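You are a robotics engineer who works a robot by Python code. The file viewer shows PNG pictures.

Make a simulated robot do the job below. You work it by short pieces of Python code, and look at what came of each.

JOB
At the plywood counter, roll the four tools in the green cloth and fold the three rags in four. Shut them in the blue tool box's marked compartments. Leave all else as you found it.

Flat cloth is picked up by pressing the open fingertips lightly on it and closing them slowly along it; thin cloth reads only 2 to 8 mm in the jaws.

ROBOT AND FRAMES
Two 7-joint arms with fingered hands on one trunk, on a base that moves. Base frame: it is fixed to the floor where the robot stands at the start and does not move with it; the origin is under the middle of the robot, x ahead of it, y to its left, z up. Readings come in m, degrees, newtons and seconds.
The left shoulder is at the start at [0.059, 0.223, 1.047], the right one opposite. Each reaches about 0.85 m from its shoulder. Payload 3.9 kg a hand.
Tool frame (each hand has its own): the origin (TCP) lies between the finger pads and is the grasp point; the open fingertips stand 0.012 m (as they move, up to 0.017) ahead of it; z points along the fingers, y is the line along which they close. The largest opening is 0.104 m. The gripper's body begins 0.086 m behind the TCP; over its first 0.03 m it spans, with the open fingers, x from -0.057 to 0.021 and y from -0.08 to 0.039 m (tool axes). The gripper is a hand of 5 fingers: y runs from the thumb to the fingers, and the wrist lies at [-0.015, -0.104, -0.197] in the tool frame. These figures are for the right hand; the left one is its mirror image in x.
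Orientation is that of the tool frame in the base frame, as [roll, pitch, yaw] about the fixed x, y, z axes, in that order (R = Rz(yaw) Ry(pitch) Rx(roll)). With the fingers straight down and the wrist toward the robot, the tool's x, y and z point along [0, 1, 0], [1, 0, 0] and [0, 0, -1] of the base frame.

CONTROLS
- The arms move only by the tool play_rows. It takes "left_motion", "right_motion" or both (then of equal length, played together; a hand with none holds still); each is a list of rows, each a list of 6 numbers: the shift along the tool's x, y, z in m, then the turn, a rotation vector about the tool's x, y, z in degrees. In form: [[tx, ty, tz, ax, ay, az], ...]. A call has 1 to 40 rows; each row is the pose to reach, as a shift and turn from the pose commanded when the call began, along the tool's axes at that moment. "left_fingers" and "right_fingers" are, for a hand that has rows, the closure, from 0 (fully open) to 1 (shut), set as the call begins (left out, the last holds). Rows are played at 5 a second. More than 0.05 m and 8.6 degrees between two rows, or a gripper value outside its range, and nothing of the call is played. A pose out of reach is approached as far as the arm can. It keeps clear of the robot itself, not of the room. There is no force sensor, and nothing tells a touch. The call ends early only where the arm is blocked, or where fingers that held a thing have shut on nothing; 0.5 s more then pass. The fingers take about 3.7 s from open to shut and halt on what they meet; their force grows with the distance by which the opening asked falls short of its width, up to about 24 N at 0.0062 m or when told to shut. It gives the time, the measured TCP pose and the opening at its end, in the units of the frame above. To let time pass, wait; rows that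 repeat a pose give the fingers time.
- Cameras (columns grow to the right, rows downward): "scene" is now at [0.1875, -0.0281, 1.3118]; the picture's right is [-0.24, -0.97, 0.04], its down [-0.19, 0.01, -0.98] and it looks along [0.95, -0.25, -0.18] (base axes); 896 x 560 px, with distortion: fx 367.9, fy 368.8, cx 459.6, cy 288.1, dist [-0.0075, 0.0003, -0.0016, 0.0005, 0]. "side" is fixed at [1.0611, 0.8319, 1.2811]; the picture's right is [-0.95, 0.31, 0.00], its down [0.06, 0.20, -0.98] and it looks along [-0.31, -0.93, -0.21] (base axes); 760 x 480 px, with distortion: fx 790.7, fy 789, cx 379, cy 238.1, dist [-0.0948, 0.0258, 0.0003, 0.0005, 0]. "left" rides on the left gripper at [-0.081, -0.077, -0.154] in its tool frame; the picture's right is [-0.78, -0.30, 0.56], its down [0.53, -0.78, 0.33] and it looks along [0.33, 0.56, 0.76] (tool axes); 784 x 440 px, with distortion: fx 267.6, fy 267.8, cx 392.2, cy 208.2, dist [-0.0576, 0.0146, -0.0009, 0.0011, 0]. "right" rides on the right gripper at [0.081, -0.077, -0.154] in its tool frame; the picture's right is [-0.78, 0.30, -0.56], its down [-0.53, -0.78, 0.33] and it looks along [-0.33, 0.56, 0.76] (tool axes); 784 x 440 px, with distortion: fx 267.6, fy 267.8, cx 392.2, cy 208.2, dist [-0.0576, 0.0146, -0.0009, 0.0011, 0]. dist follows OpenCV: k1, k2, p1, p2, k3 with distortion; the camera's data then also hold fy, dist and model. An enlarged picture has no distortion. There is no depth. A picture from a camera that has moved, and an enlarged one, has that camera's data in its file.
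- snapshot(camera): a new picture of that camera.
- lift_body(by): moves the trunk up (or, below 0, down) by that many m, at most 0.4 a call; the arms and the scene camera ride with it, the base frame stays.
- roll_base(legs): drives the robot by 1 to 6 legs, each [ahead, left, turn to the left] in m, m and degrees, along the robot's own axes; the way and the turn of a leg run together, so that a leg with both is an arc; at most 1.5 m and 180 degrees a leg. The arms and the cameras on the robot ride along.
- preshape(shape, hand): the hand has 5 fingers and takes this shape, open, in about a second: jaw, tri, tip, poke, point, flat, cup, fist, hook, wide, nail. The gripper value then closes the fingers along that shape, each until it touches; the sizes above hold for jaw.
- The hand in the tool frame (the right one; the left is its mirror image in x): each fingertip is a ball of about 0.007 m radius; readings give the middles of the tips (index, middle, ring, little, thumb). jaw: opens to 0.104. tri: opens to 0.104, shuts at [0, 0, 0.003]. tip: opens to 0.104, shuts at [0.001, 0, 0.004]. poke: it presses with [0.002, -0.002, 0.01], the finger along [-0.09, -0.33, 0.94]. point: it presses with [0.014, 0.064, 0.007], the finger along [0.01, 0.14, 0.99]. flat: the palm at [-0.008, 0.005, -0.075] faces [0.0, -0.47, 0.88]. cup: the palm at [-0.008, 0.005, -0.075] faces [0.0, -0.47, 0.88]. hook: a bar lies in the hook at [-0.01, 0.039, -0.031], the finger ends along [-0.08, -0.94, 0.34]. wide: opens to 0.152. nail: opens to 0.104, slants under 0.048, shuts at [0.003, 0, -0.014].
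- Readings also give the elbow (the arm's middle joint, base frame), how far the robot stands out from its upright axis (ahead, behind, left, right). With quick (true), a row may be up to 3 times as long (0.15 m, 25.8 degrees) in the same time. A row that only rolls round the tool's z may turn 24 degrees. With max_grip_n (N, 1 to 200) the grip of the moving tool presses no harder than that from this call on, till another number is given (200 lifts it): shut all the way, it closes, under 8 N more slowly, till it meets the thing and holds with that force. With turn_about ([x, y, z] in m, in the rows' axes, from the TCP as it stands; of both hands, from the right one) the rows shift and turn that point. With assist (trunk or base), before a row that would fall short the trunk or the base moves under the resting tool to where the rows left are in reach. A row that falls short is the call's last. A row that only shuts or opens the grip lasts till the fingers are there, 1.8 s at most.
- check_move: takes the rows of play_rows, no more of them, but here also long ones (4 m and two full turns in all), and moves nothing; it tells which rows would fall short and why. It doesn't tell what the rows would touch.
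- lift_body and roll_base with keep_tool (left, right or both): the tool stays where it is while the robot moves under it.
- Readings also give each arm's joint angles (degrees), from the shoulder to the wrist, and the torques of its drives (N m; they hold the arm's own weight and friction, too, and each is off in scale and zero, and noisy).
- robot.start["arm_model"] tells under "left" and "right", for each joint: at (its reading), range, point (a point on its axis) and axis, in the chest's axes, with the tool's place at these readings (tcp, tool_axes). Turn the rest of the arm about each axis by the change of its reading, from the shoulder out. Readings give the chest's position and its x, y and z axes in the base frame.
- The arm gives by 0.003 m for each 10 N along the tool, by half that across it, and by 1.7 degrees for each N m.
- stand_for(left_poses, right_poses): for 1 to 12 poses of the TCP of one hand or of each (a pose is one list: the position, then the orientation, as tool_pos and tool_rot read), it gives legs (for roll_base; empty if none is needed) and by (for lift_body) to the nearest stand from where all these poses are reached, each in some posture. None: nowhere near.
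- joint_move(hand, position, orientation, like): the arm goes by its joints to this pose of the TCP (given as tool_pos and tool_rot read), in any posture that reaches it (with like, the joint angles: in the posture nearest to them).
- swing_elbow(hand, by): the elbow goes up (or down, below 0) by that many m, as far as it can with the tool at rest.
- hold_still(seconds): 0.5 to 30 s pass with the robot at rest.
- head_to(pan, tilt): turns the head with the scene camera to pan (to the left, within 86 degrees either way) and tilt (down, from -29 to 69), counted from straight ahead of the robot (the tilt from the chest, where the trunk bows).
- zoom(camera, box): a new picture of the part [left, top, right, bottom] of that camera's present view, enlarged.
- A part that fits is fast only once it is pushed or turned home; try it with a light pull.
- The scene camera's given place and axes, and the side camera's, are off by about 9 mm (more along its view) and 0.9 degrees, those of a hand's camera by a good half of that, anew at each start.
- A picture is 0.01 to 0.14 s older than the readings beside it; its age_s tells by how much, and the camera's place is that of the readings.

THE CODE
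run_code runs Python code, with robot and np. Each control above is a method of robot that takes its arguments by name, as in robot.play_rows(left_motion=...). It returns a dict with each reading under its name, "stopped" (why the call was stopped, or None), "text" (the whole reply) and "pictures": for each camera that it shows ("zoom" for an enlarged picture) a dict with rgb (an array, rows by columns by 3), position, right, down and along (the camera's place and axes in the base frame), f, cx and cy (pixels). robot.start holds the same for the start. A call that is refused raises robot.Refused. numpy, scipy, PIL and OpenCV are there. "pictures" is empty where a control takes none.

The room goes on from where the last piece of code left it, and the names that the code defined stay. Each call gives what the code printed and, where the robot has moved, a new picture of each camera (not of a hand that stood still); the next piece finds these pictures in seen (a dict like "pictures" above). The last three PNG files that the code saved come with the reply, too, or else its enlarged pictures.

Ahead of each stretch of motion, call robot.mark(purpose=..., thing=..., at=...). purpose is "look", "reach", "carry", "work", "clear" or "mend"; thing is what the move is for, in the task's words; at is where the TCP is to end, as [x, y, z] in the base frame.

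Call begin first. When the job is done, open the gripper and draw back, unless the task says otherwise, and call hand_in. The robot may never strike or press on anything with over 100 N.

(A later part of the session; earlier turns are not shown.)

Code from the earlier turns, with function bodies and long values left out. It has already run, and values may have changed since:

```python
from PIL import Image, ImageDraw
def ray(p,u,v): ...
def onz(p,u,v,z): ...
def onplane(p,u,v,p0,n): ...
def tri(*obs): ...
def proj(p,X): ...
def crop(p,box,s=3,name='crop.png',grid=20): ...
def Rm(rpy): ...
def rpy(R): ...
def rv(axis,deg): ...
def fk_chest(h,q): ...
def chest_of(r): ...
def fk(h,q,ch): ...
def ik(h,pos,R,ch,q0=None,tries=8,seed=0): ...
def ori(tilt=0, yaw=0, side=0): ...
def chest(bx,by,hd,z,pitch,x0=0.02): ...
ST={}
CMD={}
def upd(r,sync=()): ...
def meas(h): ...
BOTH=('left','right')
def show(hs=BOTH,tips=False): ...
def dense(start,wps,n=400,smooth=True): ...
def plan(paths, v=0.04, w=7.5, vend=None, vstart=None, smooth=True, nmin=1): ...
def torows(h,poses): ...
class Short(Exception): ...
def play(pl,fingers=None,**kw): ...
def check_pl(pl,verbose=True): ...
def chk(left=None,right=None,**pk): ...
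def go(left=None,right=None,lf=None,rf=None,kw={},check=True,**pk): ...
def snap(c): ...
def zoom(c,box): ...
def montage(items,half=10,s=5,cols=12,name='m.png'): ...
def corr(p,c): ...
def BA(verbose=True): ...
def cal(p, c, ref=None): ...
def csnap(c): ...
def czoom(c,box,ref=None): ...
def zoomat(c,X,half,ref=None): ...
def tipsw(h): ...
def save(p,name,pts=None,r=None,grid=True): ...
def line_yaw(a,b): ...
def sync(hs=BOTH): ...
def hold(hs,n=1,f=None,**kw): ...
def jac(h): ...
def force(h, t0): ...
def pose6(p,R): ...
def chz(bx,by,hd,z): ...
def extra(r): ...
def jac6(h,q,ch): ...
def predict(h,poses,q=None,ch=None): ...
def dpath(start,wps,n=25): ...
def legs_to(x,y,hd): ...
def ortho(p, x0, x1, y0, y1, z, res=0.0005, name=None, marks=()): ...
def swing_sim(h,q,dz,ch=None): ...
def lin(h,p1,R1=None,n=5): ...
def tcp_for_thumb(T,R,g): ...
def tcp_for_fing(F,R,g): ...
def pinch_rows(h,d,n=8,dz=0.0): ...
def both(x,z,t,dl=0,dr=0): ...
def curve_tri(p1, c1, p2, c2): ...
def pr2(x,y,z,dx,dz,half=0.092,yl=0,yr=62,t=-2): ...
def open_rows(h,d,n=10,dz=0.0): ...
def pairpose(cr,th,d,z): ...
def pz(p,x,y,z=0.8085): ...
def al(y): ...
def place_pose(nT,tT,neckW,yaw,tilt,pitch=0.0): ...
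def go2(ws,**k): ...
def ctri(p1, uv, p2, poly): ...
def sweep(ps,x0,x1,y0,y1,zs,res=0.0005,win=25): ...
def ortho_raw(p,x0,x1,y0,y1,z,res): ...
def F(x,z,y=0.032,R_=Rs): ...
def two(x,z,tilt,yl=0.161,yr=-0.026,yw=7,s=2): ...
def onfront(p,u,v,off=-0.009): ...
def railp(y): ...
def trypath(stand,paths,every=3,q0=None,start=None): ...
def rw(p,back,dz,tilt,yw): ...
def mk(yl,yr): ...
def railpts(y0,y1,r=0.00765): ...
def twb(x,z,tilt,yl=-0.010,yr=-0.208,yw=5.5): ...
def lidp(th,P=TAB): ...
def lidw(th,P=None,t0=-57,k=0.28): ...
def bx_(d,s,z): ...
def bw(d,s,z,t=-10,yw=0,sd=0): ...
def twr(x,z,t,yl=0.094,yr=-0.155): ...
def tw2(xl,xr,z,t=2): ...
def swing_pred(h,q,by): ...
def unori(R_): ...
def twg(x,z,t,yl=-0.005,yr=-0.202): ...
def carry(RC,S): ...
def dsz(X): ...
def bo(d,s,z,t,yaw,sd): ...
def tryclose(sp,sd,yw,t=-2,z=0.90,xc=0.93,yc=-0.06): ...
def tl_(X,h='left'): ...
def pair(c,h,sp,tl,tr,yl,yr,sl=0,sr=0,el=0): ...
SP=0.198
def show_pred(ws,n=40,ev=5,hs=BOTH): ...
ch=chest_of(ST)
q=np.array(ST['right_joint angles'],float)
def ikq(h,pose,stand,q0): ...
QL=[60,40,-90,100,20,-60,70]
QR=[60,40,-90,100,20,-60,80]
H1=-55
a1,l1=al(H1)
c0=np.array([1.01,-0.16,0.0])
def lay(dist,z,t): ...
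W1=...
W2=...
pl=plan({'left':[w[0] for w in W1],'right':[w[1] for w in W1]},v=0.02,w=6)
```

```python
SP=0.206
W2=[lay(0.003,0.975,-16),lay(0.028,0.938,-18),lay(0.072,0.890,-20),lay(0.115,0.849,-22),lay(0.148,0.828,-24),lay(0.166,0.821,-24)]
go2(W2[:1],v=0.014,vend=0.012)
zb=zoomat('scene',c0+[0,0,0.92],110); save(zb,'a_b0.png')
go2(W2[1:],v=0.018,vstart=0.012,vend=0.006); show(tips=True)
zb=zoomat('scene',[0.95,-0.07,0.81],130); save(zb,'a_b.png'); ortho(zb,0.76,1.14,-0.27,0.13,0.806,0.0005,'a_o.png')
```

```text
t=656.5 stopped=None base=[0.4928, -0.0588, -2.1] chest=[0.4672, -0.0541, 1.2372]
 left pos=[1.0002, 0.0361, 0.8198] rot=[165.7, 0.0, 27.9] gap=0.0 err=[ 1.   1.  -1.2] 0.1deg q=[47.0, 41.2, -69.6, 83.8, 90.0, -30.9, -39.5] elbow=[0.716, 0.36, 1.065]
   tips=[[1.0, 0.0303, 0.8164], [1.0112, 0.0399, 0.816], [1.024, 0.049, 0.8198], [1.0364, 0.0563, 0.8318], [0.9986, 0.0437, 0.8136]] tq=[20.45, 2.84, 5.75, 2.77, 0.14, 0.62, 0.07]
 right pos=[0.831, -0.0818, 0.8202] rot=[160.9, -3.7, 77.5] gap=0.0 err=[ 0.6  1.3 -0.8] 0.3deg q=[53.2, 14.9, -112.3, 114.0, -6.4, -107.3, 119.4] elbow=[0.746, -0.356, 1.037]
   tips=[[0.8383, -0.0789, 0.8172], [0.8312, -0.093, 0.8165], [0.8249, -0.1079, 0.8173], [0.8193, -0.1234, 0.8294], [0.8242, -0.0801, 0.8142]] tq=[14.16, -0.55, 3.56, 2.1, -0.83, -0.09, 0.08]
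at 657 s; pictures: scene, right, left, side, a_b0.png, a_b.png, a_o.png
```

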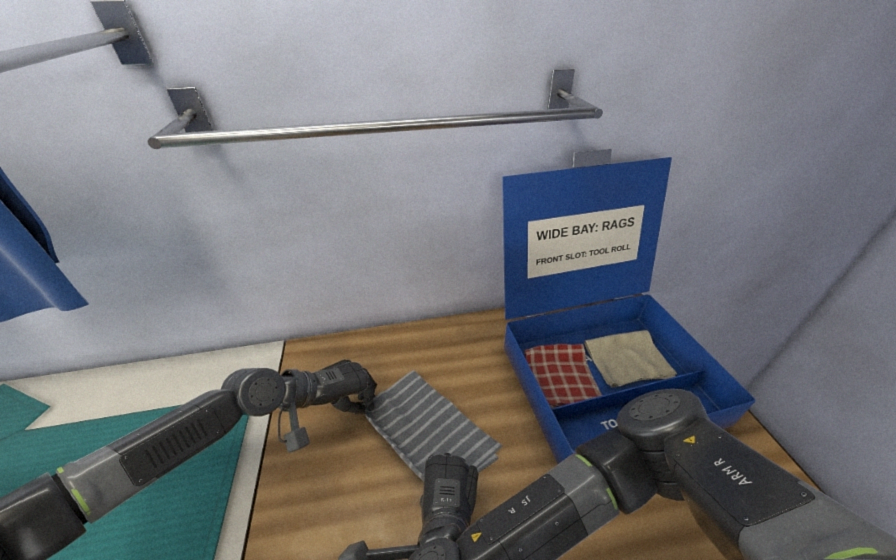

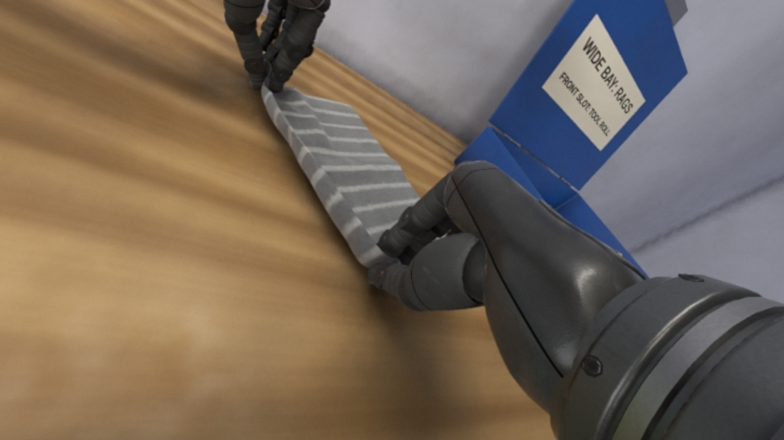

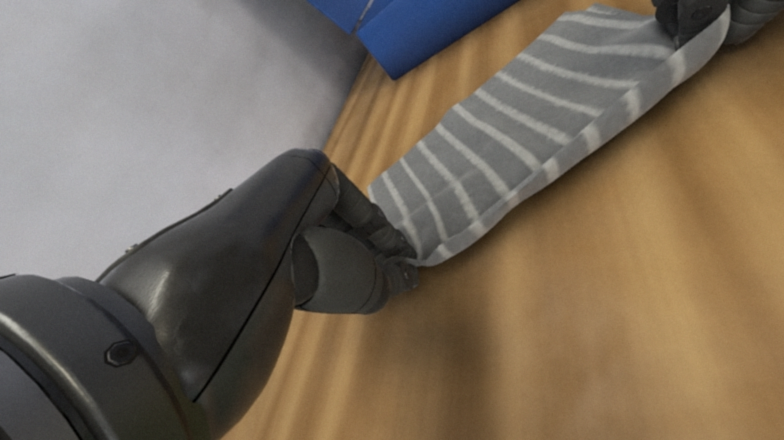

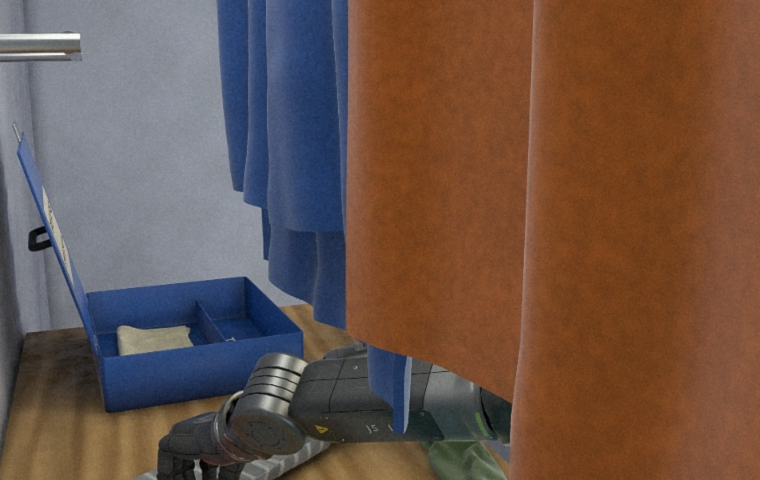

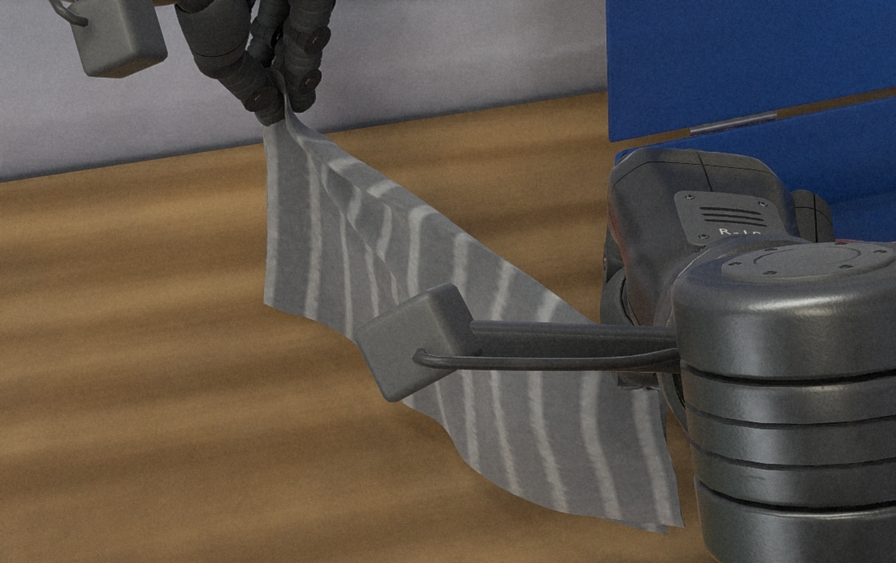

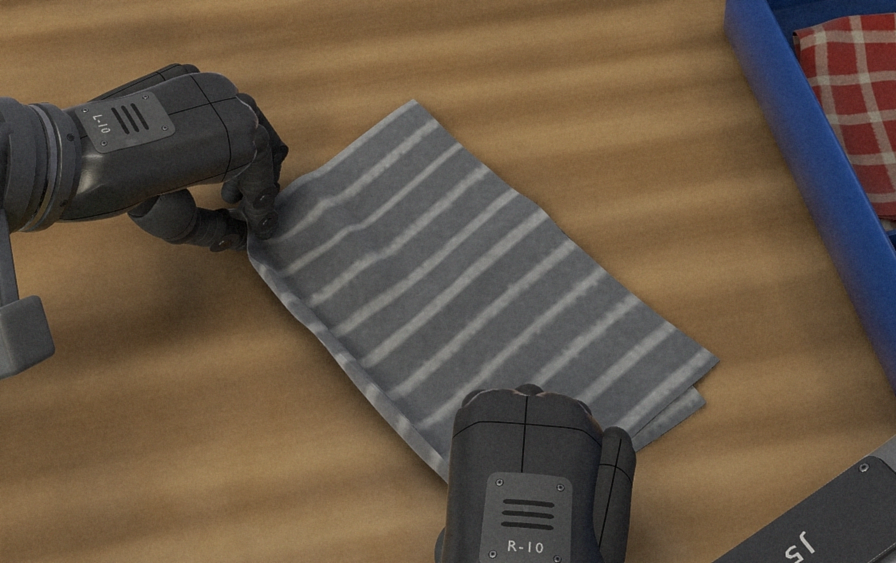

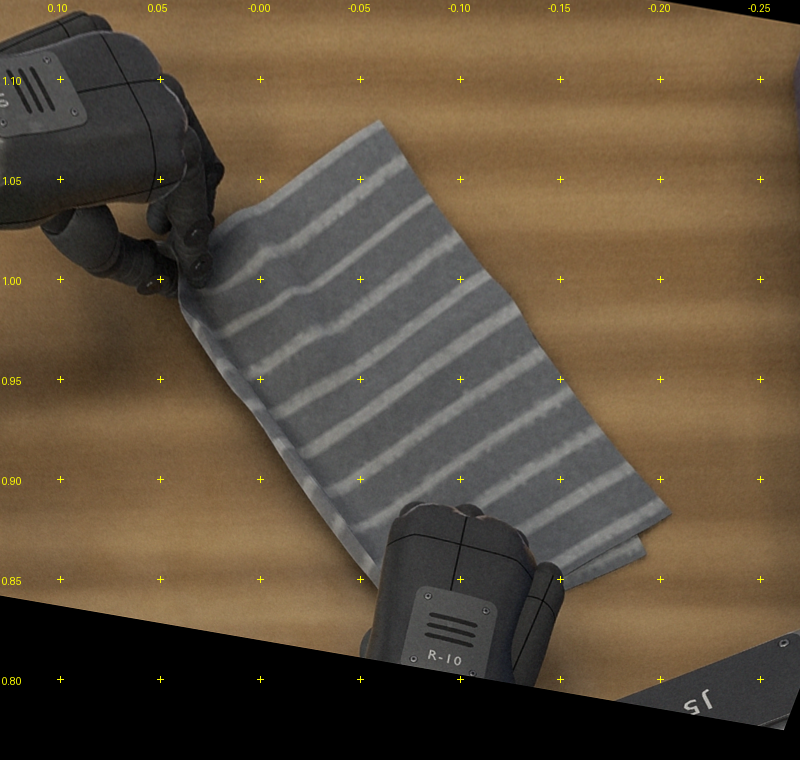

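```python
play({h:lin(h,CMD[h][0]+0.007*CMD[h][1][:,1]+[0,0,0.001],n=7) for h in BOTH},{h:0.64 for h in BOTH})
ws={h:[(CMD[h][0]-0.016*l1+[0,0,0.010],CMD[h][1]),(CMD[h][0]-0.024*l1+[0,0,0.05],ori(-10,-58 if h=='left' else -6,0 if h=='left' else 4))] for h in BOTH}
go(left=ws['left'],right=ws['right'],v=0.015,vstart=0.008); show()
zb=zoomat('scene',[0.95,-0.07,0.81],130); save(zb,'a_b.png'); ortho(zb,0.76,1.14,-0.27,0.13,0.806,0.0005,'a_o.png')
pl=csnap('left'); ortho(pl,0.76,1.14,-0.27,0.13,0.806,0.0005,'a_l.png')
```

```text
t=659.8 stopped=None base=[0.4928, -0.0588, -2.1] chest=[0.4675, -0.0543, 1.2372]
 left pos=[0.9895, 0.0493, 0.8727] rot=[170.1, 0.2, 32.1] gap=0.0363 err=[ 0.9  0.6 -1. ] 0.2deg q=[53.4, 46.9, -72.1, 95.3, 76.5, -36.4, -16.1] elbow=[0.717, 0.384, 1.099]
 right pos=[0.824, -0.0642, 0.8733] rot=[170.1, -3.5, 84.8] gap=0.037 err=[ 0.9  0.8 -1. ] 0.5deg q=[59.3, 17.5, -104.0, 123.7, 7.4, -103.5, 109.9] elbow=[0.763, -0.371, 1.069]
at 660 s; pictures: scene, right, left, side, a_b.png, a_o.png, a_l.png
```

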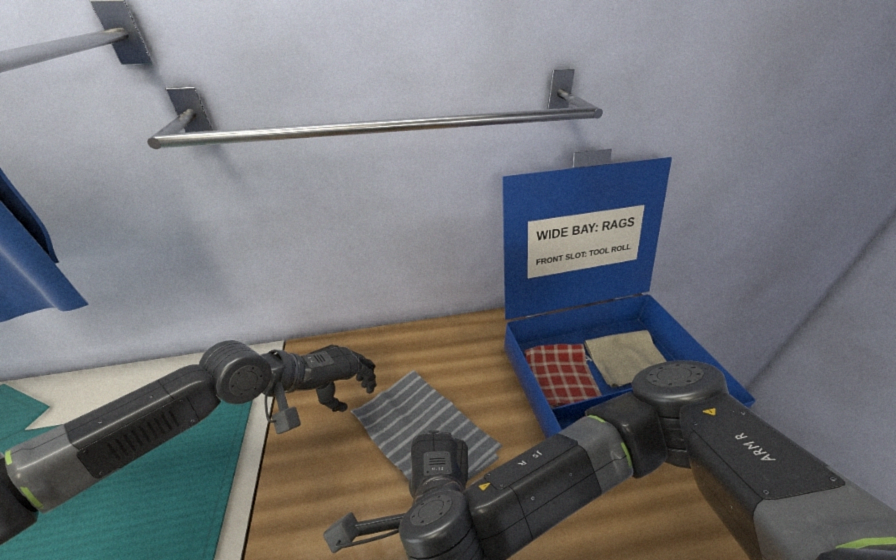

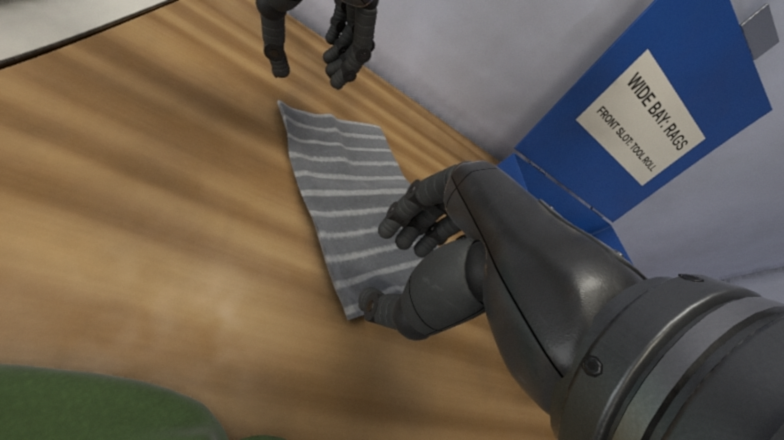

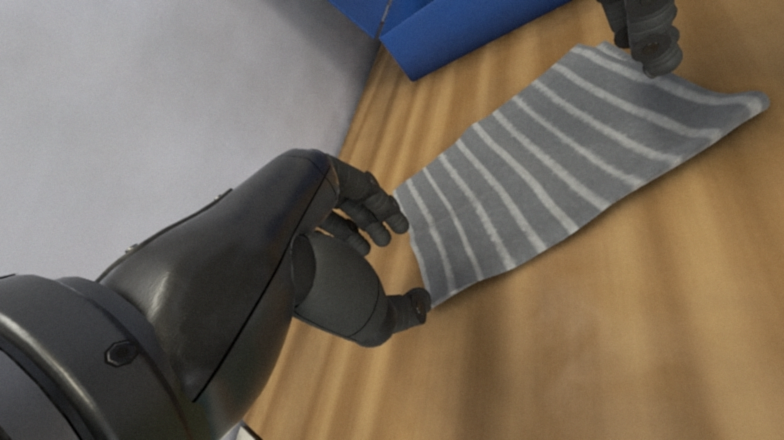

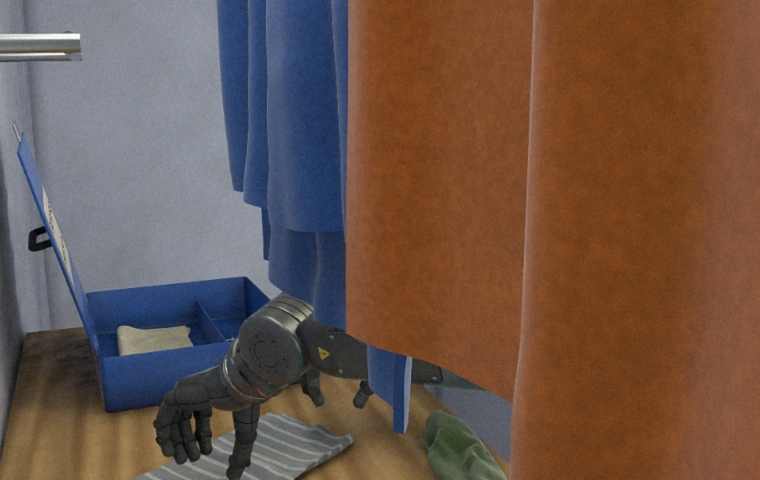

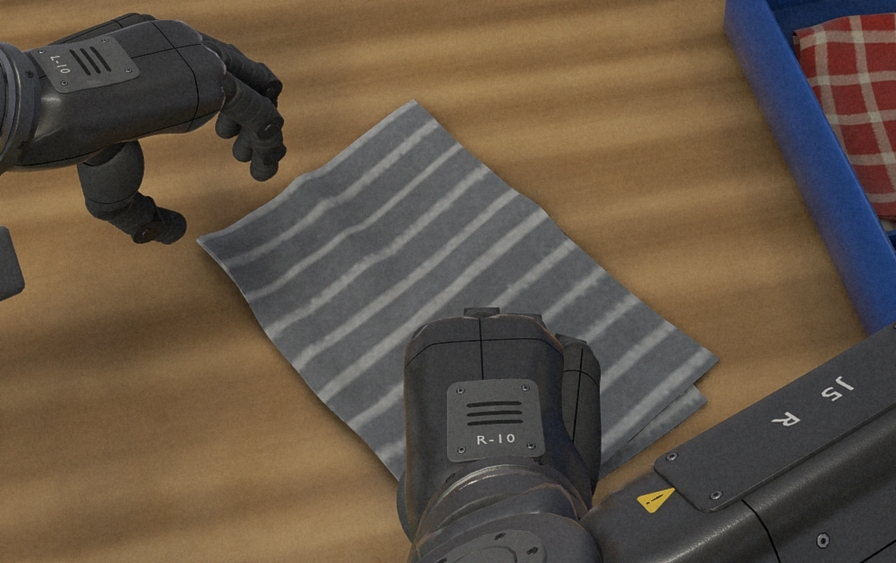

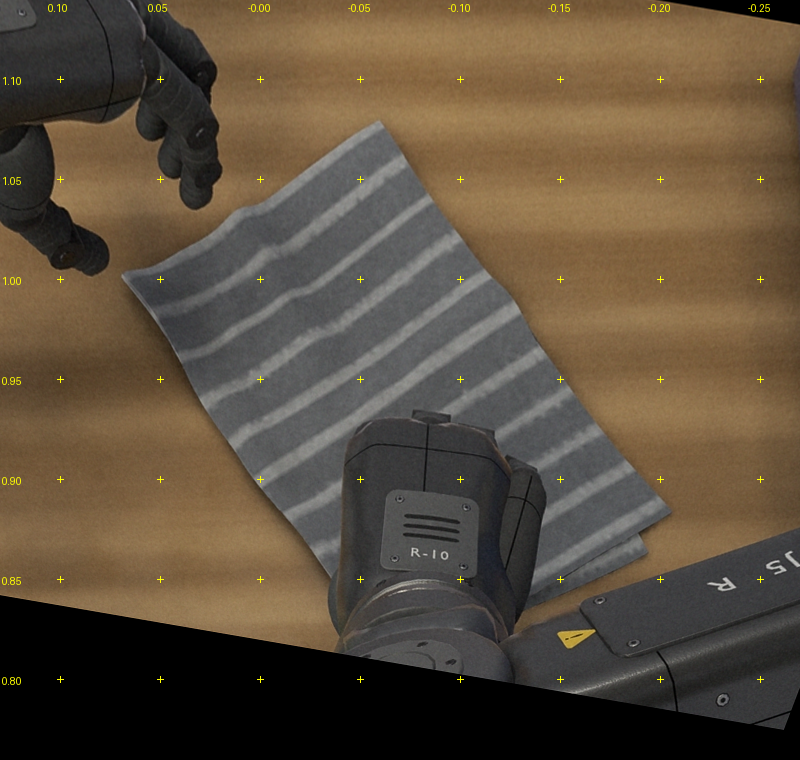

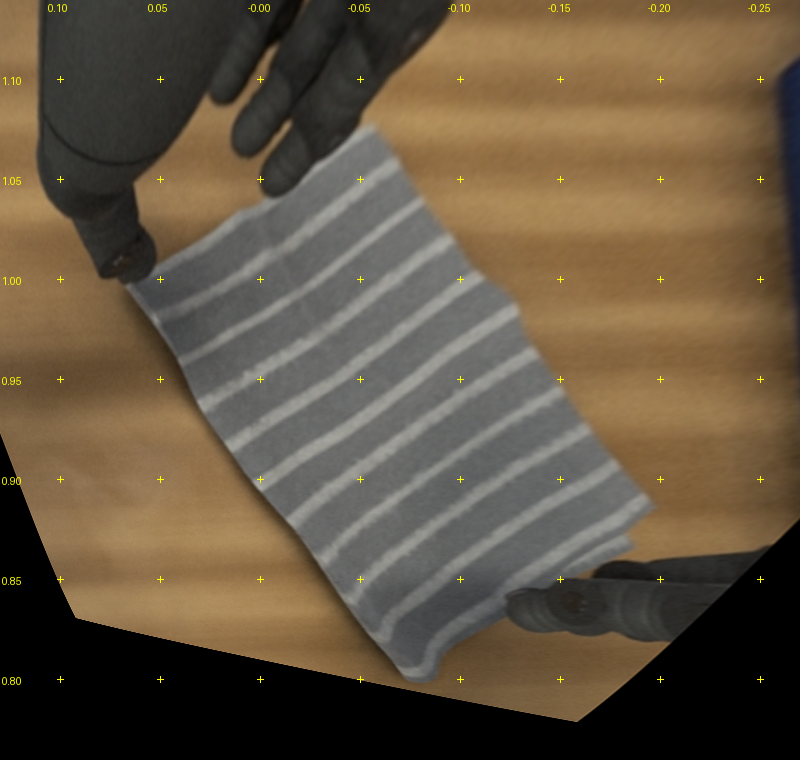

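```python
show(BOTH,True)
ps=csnap('scene'); save(ps,'s.png')
pl=csnap('left'); save(pl,'l.png')
pr=csnap('right'); save(pr,'r.png')
```

```text
t=659.8 stopped=None base=[0.4928, -0.0588, -2.1] chest=[0.4675, -0.0543, 1.2372]
 left pos=[0.9895, 0.0493, 0.8727] rot=[170.1, 0.2, 32.1] gap=0.0363 err=[ 0.9  0.6 -1. ] 0.2deg q=[53.4, 46.9, -72.1, 95.3, 76.5, -36.4, -16.1] elbow=[0.717, 0.384, 1.099]
   tips=[[0.9979, 0.0236, 0.873], [1.0135, 0.0331, 0.8738], [1.0271, 0.0418, 0.8758], [1.0388, 0.0498, 0.8894], [0.9762, 0.0711, 0.8655]] tq=[18.48, 4.1, 6.59, 2.99, 0.11, 0.68, 0.13]
 right pos=[0.824, -0.0642, 0.8733] rot=[170.1, -3.5, 84.8] gap=0.037 err=[ 0.9  0.8 -1. ] 0.5deg q=[59.3, 17.5, -104.0, 123.7, 7.4, -103.5, 109.9] elbow=[0.763, -0.371, 1.069]
   tips=[[0.8519, -0.0604, 0.8748], [0.8496, -0.0775, 0.8731], [0.8477, -0.0935, 0.8759], [0.8453, -0.1094, 0.8872], [0.7972, -0.0621, 0.8656]] tq=[15.49, -1.07, 4.28, 1.65, -1.02, -0.08, 0.11]
at 660 s; pictures: s.png, l.png, r.png
```

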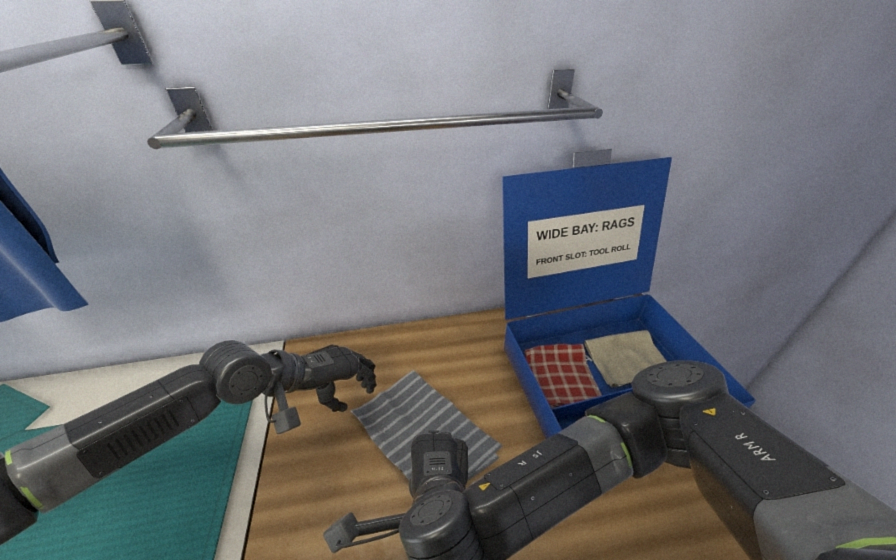

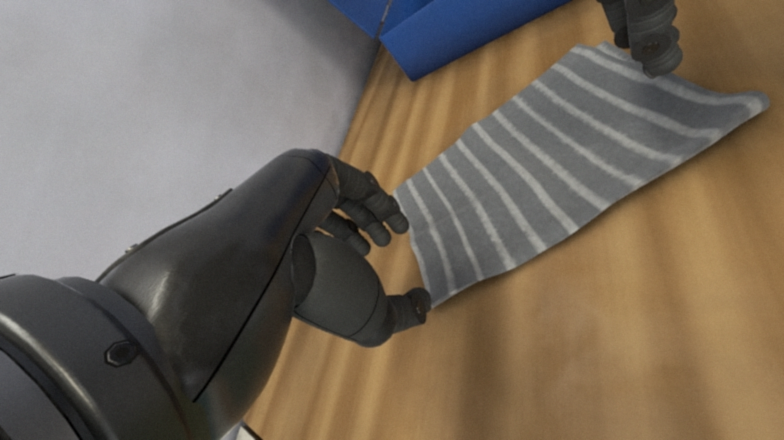

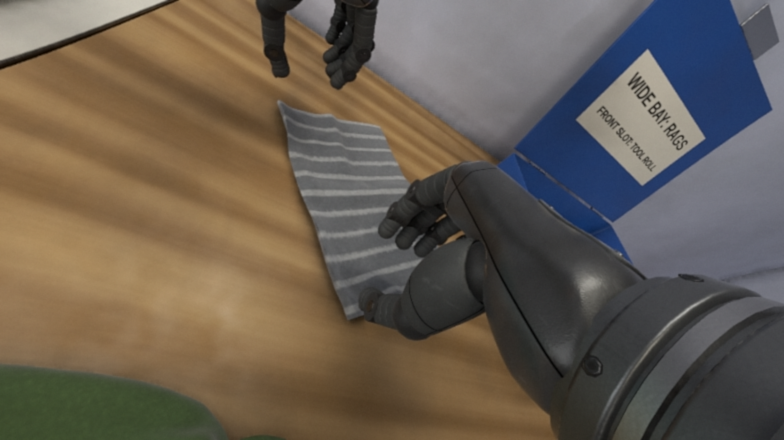

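```python
def hpts(h,pose):
    p,R=pose; m=1 if h=='right' else -1
    S=[((0.081,-0.077,-0.154),0.026),((0.04,-0.09,-0.175),0.012),((-0.015,-0.104,-0.197),0.045),((-0.015,-0.06,-0.14),0.04),((-0.015,-0.02,-0.095),0.04),((-0.015,0.025,-0.06),0.034),((0,-0.04,-0.05),0.022),((0,-0.03,0),0.009),((0.006,0.03,0),0.009),((-0.028,0.03,0),0.009)]
    return [(p+R@np.array([m*s[0],s[1],s[2]]),r) for s,r in S]
def hgap(L,R):
    A=hpts('left',L);B=hpts('right',R)
    return min((np.linalg.norm(a-b)-ra-rb,i,j) for i,(a,ra) in enumerate(A) for j,(b,rb) in enumerate(B))
def path_gap(ws,n=40):
    pl_=[dpath(CMD[h],[w[i] for w in ws],n=n) for i,h in enumerate(BOTH)]
    g=[hgap(a,b) for a,b in zip(*pl_)]; k=int(np.argmin([x[0] for x in g])); return k,len(g),np.round(g[k],3)
Cg=np.array([0.940,-0.064,0.811])
top=pair([0.940,-0.064,0.845],35,0.11,-2,-2,25,45,-12,12)
mid=((np.array([0.950,0.040,0.875]),ori(0,-15,-8)),(np.array([0.915,-0.125,0.875]),ori(3,20,8)))
ws=[mid,top]
print(path_gap(ws), hgap(*top))
show_pred(ws,n=20,ev=5)
pz=zoomat('scene',[0.94,-0.06,0.805],110); save(pz,'z.png')
ortho(csnap('left'),0.76,1.12,-0.25,0.11,0.805,0.0005,'o1.png',marks=[top[0][0],top[1][0]])
ortho(csnap('right'),0.76,1.12,-0.25,0.11,0.805,0.0005,'o2.png',marks=[top[0][0],top[1][0]])
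```

```text
(39, 40, array([-0.006,  0.   ,  0.   ])) (np.float64(-0.006233199984530424), 0, 0)
left
    [ 53.  47. -72.  96.  76. -36. -15.] [0.719 0.386 1.098] [0.929 0.173 1.05 ] 0.0
    [ 48.  46. -68. 105.  47. -46.  27.] [0.706 0.386 1.08 ] [0.889 0.145 1.059] 0.0
    [ 43.  42. -63. 112.  32. -65.  55.] [0.704 0.367 1.056] [0.86  0.107 1.068] 0.0
    [ 36.  33. -63. 116.  12. -82.  80.] [0.696 0.327 1.012] [0.813 0.05  1.052] 0.0
    [ 32.  22. -65. 112.  -2. -96.  95.] [0.689 0.267 0.976] [ 0.784 -0.015  1.031] 0.0
right
    [  59.   18. -104.  124.    7. -103.  110.] [ 0.763 -0.371  1.069] [ 0.684 -0.079  1.049] 0.0
    [  68.   33. -102.  122.   19.  -75.   96.] [ 0.752 -0.45   1.124] [ 0.761 -0.154  1.063] 0.0
    [  76.   38. -104.  112.   39.  -52.   74.] [ 0.751 -0.472  1.164] [ 0.839 -0.196  1.073] 0.0
    [  79.   36. -109.  100.   55.  -32.   50.] [ 0.76  -0.465  1.179] [ 0.891 -0.222  1.056] 0.0
    [  82.   30. -115.   87.   86.  -19.   15.] [ 0.779 -0.438  1.185] [ 0.932 -0.227  1.031] 0.0
at 660 s; pictures: z.png, o1.png, o2.png
```

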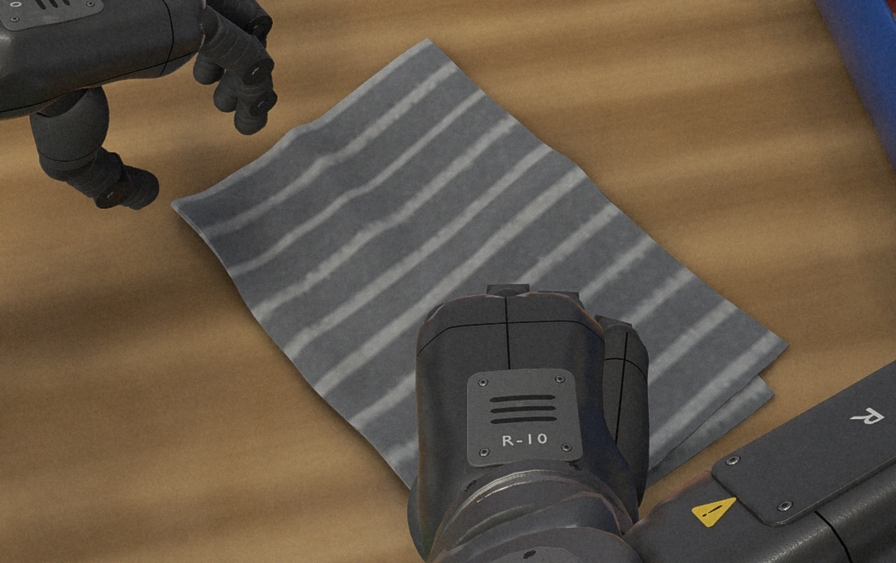

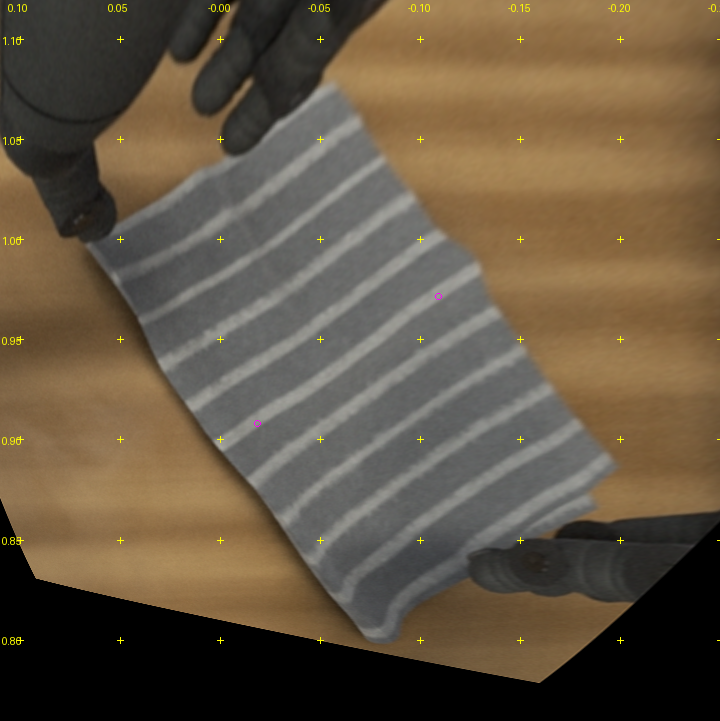

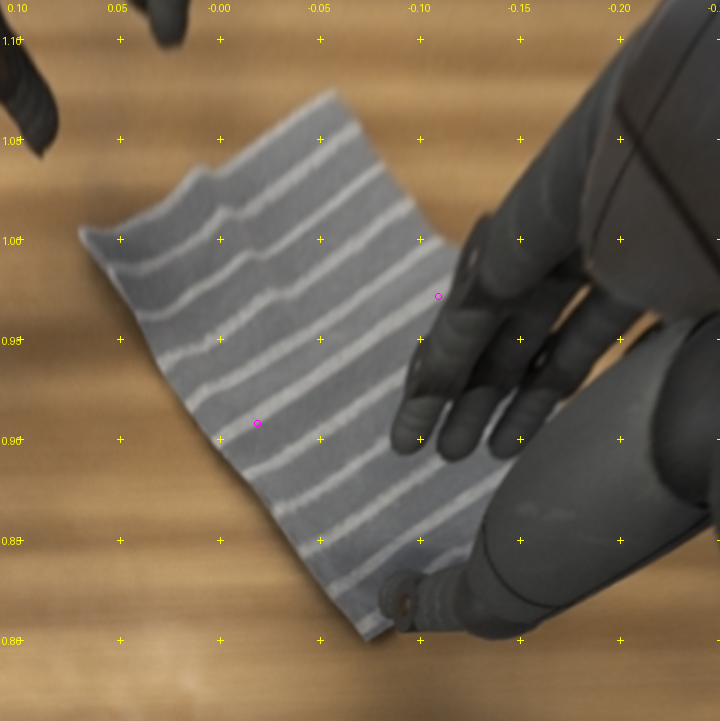

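```python
for h,m in (('left',-1),('right',1)):
    p,R=meas(h); c=p+R@np.array([m*0.081,-0.077,-0.154])
    pz=zoomat('scene',c,75)
    pts=[c]+[c+R@np.array([m*dx,0,0]) for dx in (0.01,0.02,0.03)]
    im=Image.fromarray(pz['rgb']); d=ImageDraw.Draw(im)
    for X in pts:
        u,v=proj(pz,X)[0]; d.ellipse([u-3,v-3,u+3,v+3],outline=(255,0,255))
    im.save('c_%s.png'%h)
    print(h,np.round([tl_(t,h) for t in tipsw(h)],4))
```

```text
left [[-0.0054  0.0257  0.0053]
 [ 0.0128  0.0261  0.0045]
 [ 0.029   0.0263  0.0026]
 [ 0.0432  0.028  -0.011 ]
 [ 0.0014 -0.0266  0.0037]]
right [[ 0.0073  0.0278  0.0049]
 [-0.01    0.0271  0.0053]
 [-0.0259  0.0273  0.0014]
 [-0.0412  0.0286 -0.0109]
 [-0.0001 -0.0271  0.004 ]]
at 660 s; pictures: c_left.png, c_right.png
```

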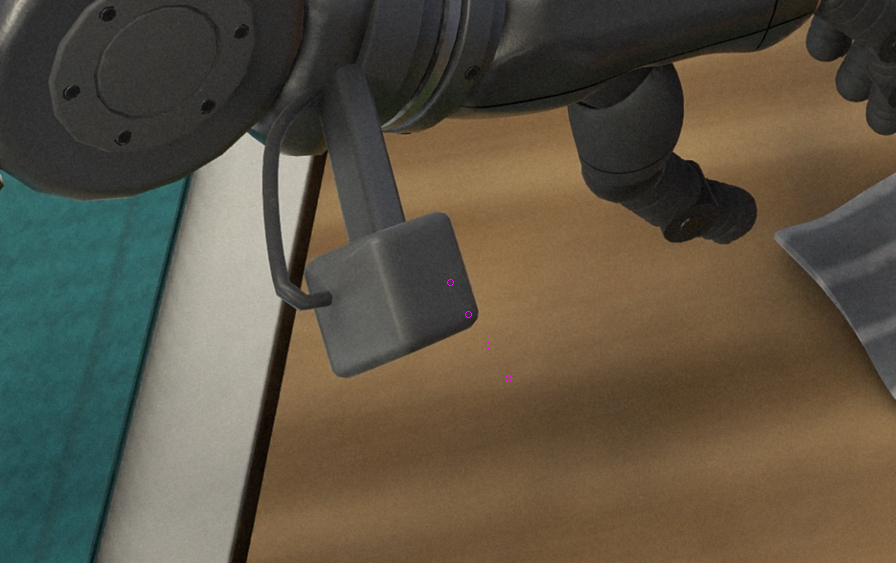

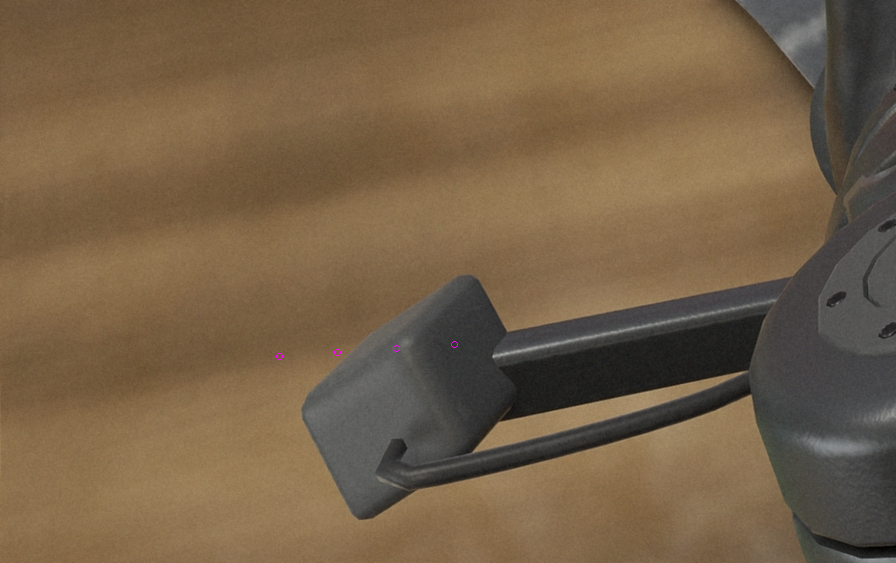

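```python
def gp(c,h=35,t=-3,sp=0.115): return pair(c,h,sp,t,t,h-12,h+11,-14,14)
top=gp([0.940,-0.064,0.842]); low=gp([0.940,-0.064,0.8112])
mid=((np.array([0.950,0.040,0.872]),ori(-1,-15,-9)),(np.array([0.915,-0.128,0.872]),ori(3,20,9)))
ws=[mid,top,low]
print(path_gap(ws), hgap(*low))
show_pred(ws,n=21,ev=7)
ok=chk(left=[w[0] for w in ws],right=[w[1] for w in ws],v=0.03,w=7.5,vend=0.006)
print(ok)
if ok:
    robot.mark(purpose='reach',thing='grey rag',at=[0.94,-0.064,0.811])
    go2(ws,lf=0.42,rf=0.42,v=0.03,w=7.5,vend=0.006)
    show(BOTH,True)
    pz=zoomat('scene',[0.94,-0.06,0.805],120); save(pz,'z.png')
```

```text
(39, 40, array([0.016, 0.   , 0.   ])) (np.float64(0.016174545819291408), 0, 0)
left
    [ 53.  47. -72.  96.  76. -36. -15.] [0.719 0.386 1.098] [0.929 0.173 1.05 ] 0.0
    [ 45.  45. -65. 108.  39. -52.  39.] [0.701 0.381 1.068] [0.875 0.134 1.058] 0.0
    [ 35.  35. -62. 117.  13. -78.  76.] [0.69  0.335 1.013] [0.811 0.06  1.052] 0.0
    [ 27.  24. -65. 109.  -6. -87.  96.] [0.667 0.276 0.966] [ 0.778 -0.004  0.993] 0.0
right
    [  59.   18. -104.  124.    7. -103.  110.] [ 0.763 -0.371  1.069] [ 0.684 -0.079  1.049] 0.0
    [  72.   38. -103.  118.   28.  -61.   86.] [ 0.745 -0.472  1.147] [ 0.801 -0.185  1.067] 0.0
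    [  80.   35. -110.   98.   58.  -29.   48.] [ 0.763 -0.461  1.182] [ 0.899 -0.223  1.053] 0.0
    [  75.   30. -112.   81.   98.  -18.   -3.] [ 0.772 -0.434  1.152] [ 0.939 -0.236  0.993] 0.0
check 14 rows: every row is in reach
True
t=663.1 stopped=None base=[0.4928, -0.0588, -2.1] chest=[0.4657, -0.0554, 1.2373]
 left pos=[0.9073, -0.0178, 0.8149] rot=[177.2, 14.2, 112.5] gap=0.0599 err=[ 0.3 -0.9  3.7] 0.4deg q=[27.1, 23.6, -64.5, 109.9, -5.9, -87.6, 95.2] elbow=[0.665, 0.275, 0.967]
   tips=[[0.9447, -0.0105, 0.8138], [0.9377, 0.0065, 0.8099], [0.9319, 0.0229, 0.8094], [0.9265, 0.0385, 0.8183], [0.8728, -0.0334, 0.8102]] tq=[9.36, 2.12, 2.36, 3.39, 0.01, 0.03, -0.11]
 right pos=[0.9742, -0.1114, 0.8143] rot=[176.9, -13.9, 136.7] gap=0.0611 err=[ 1.2 -0.3  3.1] 0.1deg q=[75.7, 29.2, -112.6, 80.8, 98.3, -18.1, -2.0] elbow=[0.774, -0.435, 1.155]
   tips=[[0.9951, -0.0803, 0.8138], [1.0074, -0.0914, 0.8098], [1.0198, -0.1016, 0.8103], [1.0341, -0.1132, 0.8174], [0.9467, -0.1392, 0.8095]] tq=[18.83, 0.06, 3.45, -0.55, -0.29, 0.28, -0.04]
at 663 s; pictures: scene, right, left, side, z.png
```

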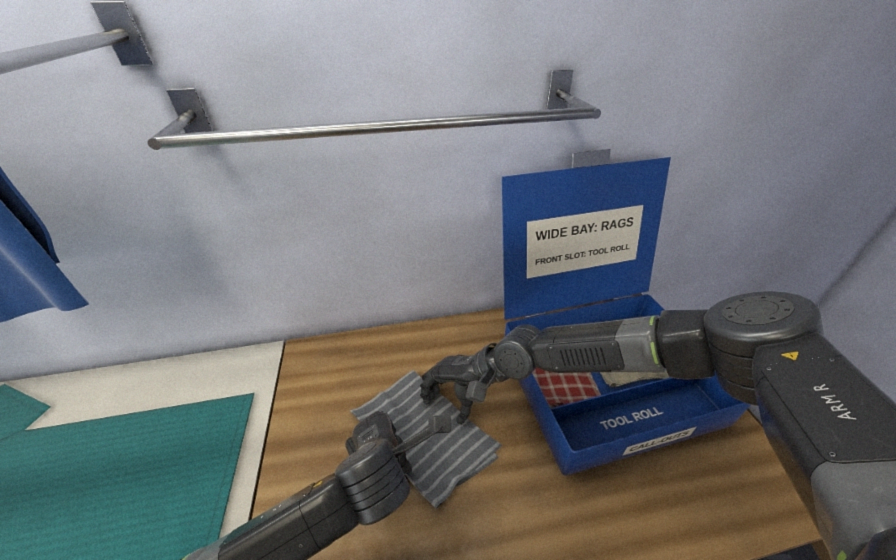

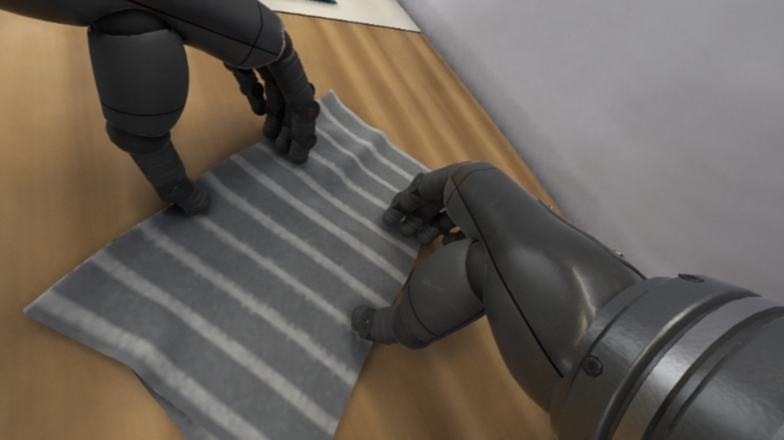

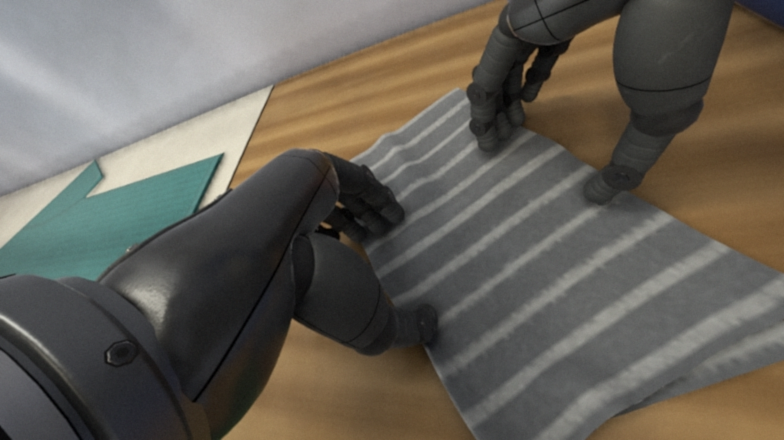

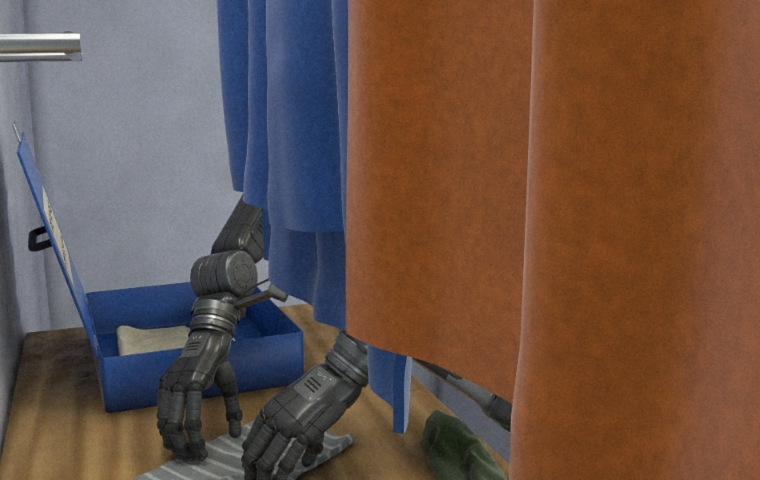

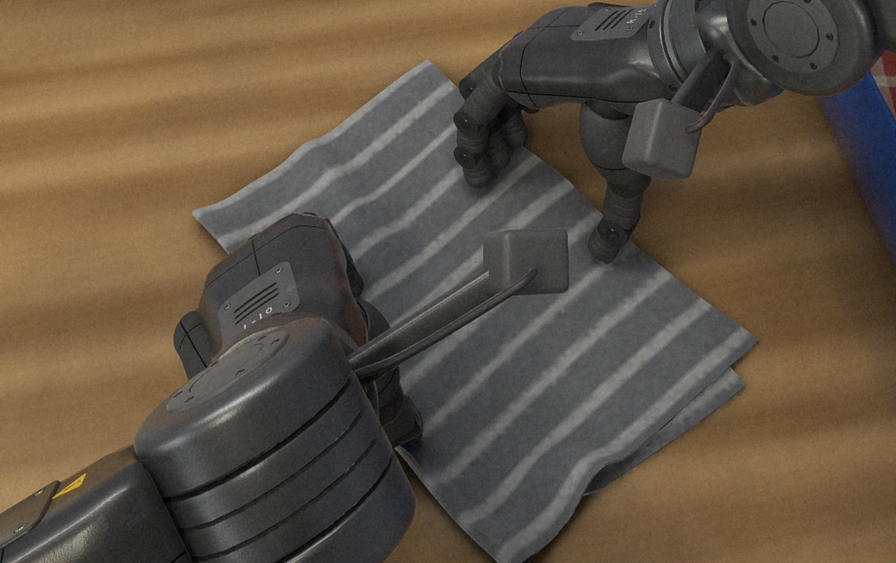

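```python
robot.mark(purpose='work',thing='grey rag',at=[0.94,-0.064,0.812])
hold(BOTH,2,1.0,max_grip_n=18)
show(BOTH,True)
pz=zoomat('scene',[0.94,-0.06,0.805],120); save(pz,'z.png')
```

```text
t=666.6 stopped=None base=[0.4927, -0.0588, -2.1] chest=[0.4659, -0.0555, 1.2372]
 left pos=[0.9087, -0.0193, 0.8158] rot=[176.6, 14.5, 112.3] gap=0.0 err=[ 1.7 -2.4  4.6] 0.6deg q=[27.1, 23.5, -64.7, 109.8, -6.6, -87.5, 95.5] elbow=[0.665, 0.274, 0.966]
   tips=[[0.9137, -0.0233, 0.8139], [0.9118, -0.0086, 0.8092], [0.9034, 0.0071, 0.811], [0.8922, 0.023, 0.8166], [0.8973, -0.026, 0.8108]] tq=[7.19, 2.77, 2.64, 2.13, 0.37, -0.58, -0.14]
 right pos=[0.9738, -0.1085, 0.8146] rot=[176.5, -14.0, 136.9] gap=0.0 err=[0.8 2.6 3.4] 0.4deg q=[75.6, 29.1, -112.5, 81.0, 98.2, -17.7, -2.0] elbow=[0.774, -0.434, 1.155]
   tips=[[0.9695, -0.1001, 0.8139], [0.986, -0.1116, 0.8085], [0.991, -0.1276, 0.8107], [1.0065, -0.1374, 0.8165], [0.965, -0.1148, 0.8116]] tq=[18.52, 4.4, 2.81, -2.61, -0.5, -0.07, -0.18]
at 667 s; pictures: scene, right, left, side, z.png
```

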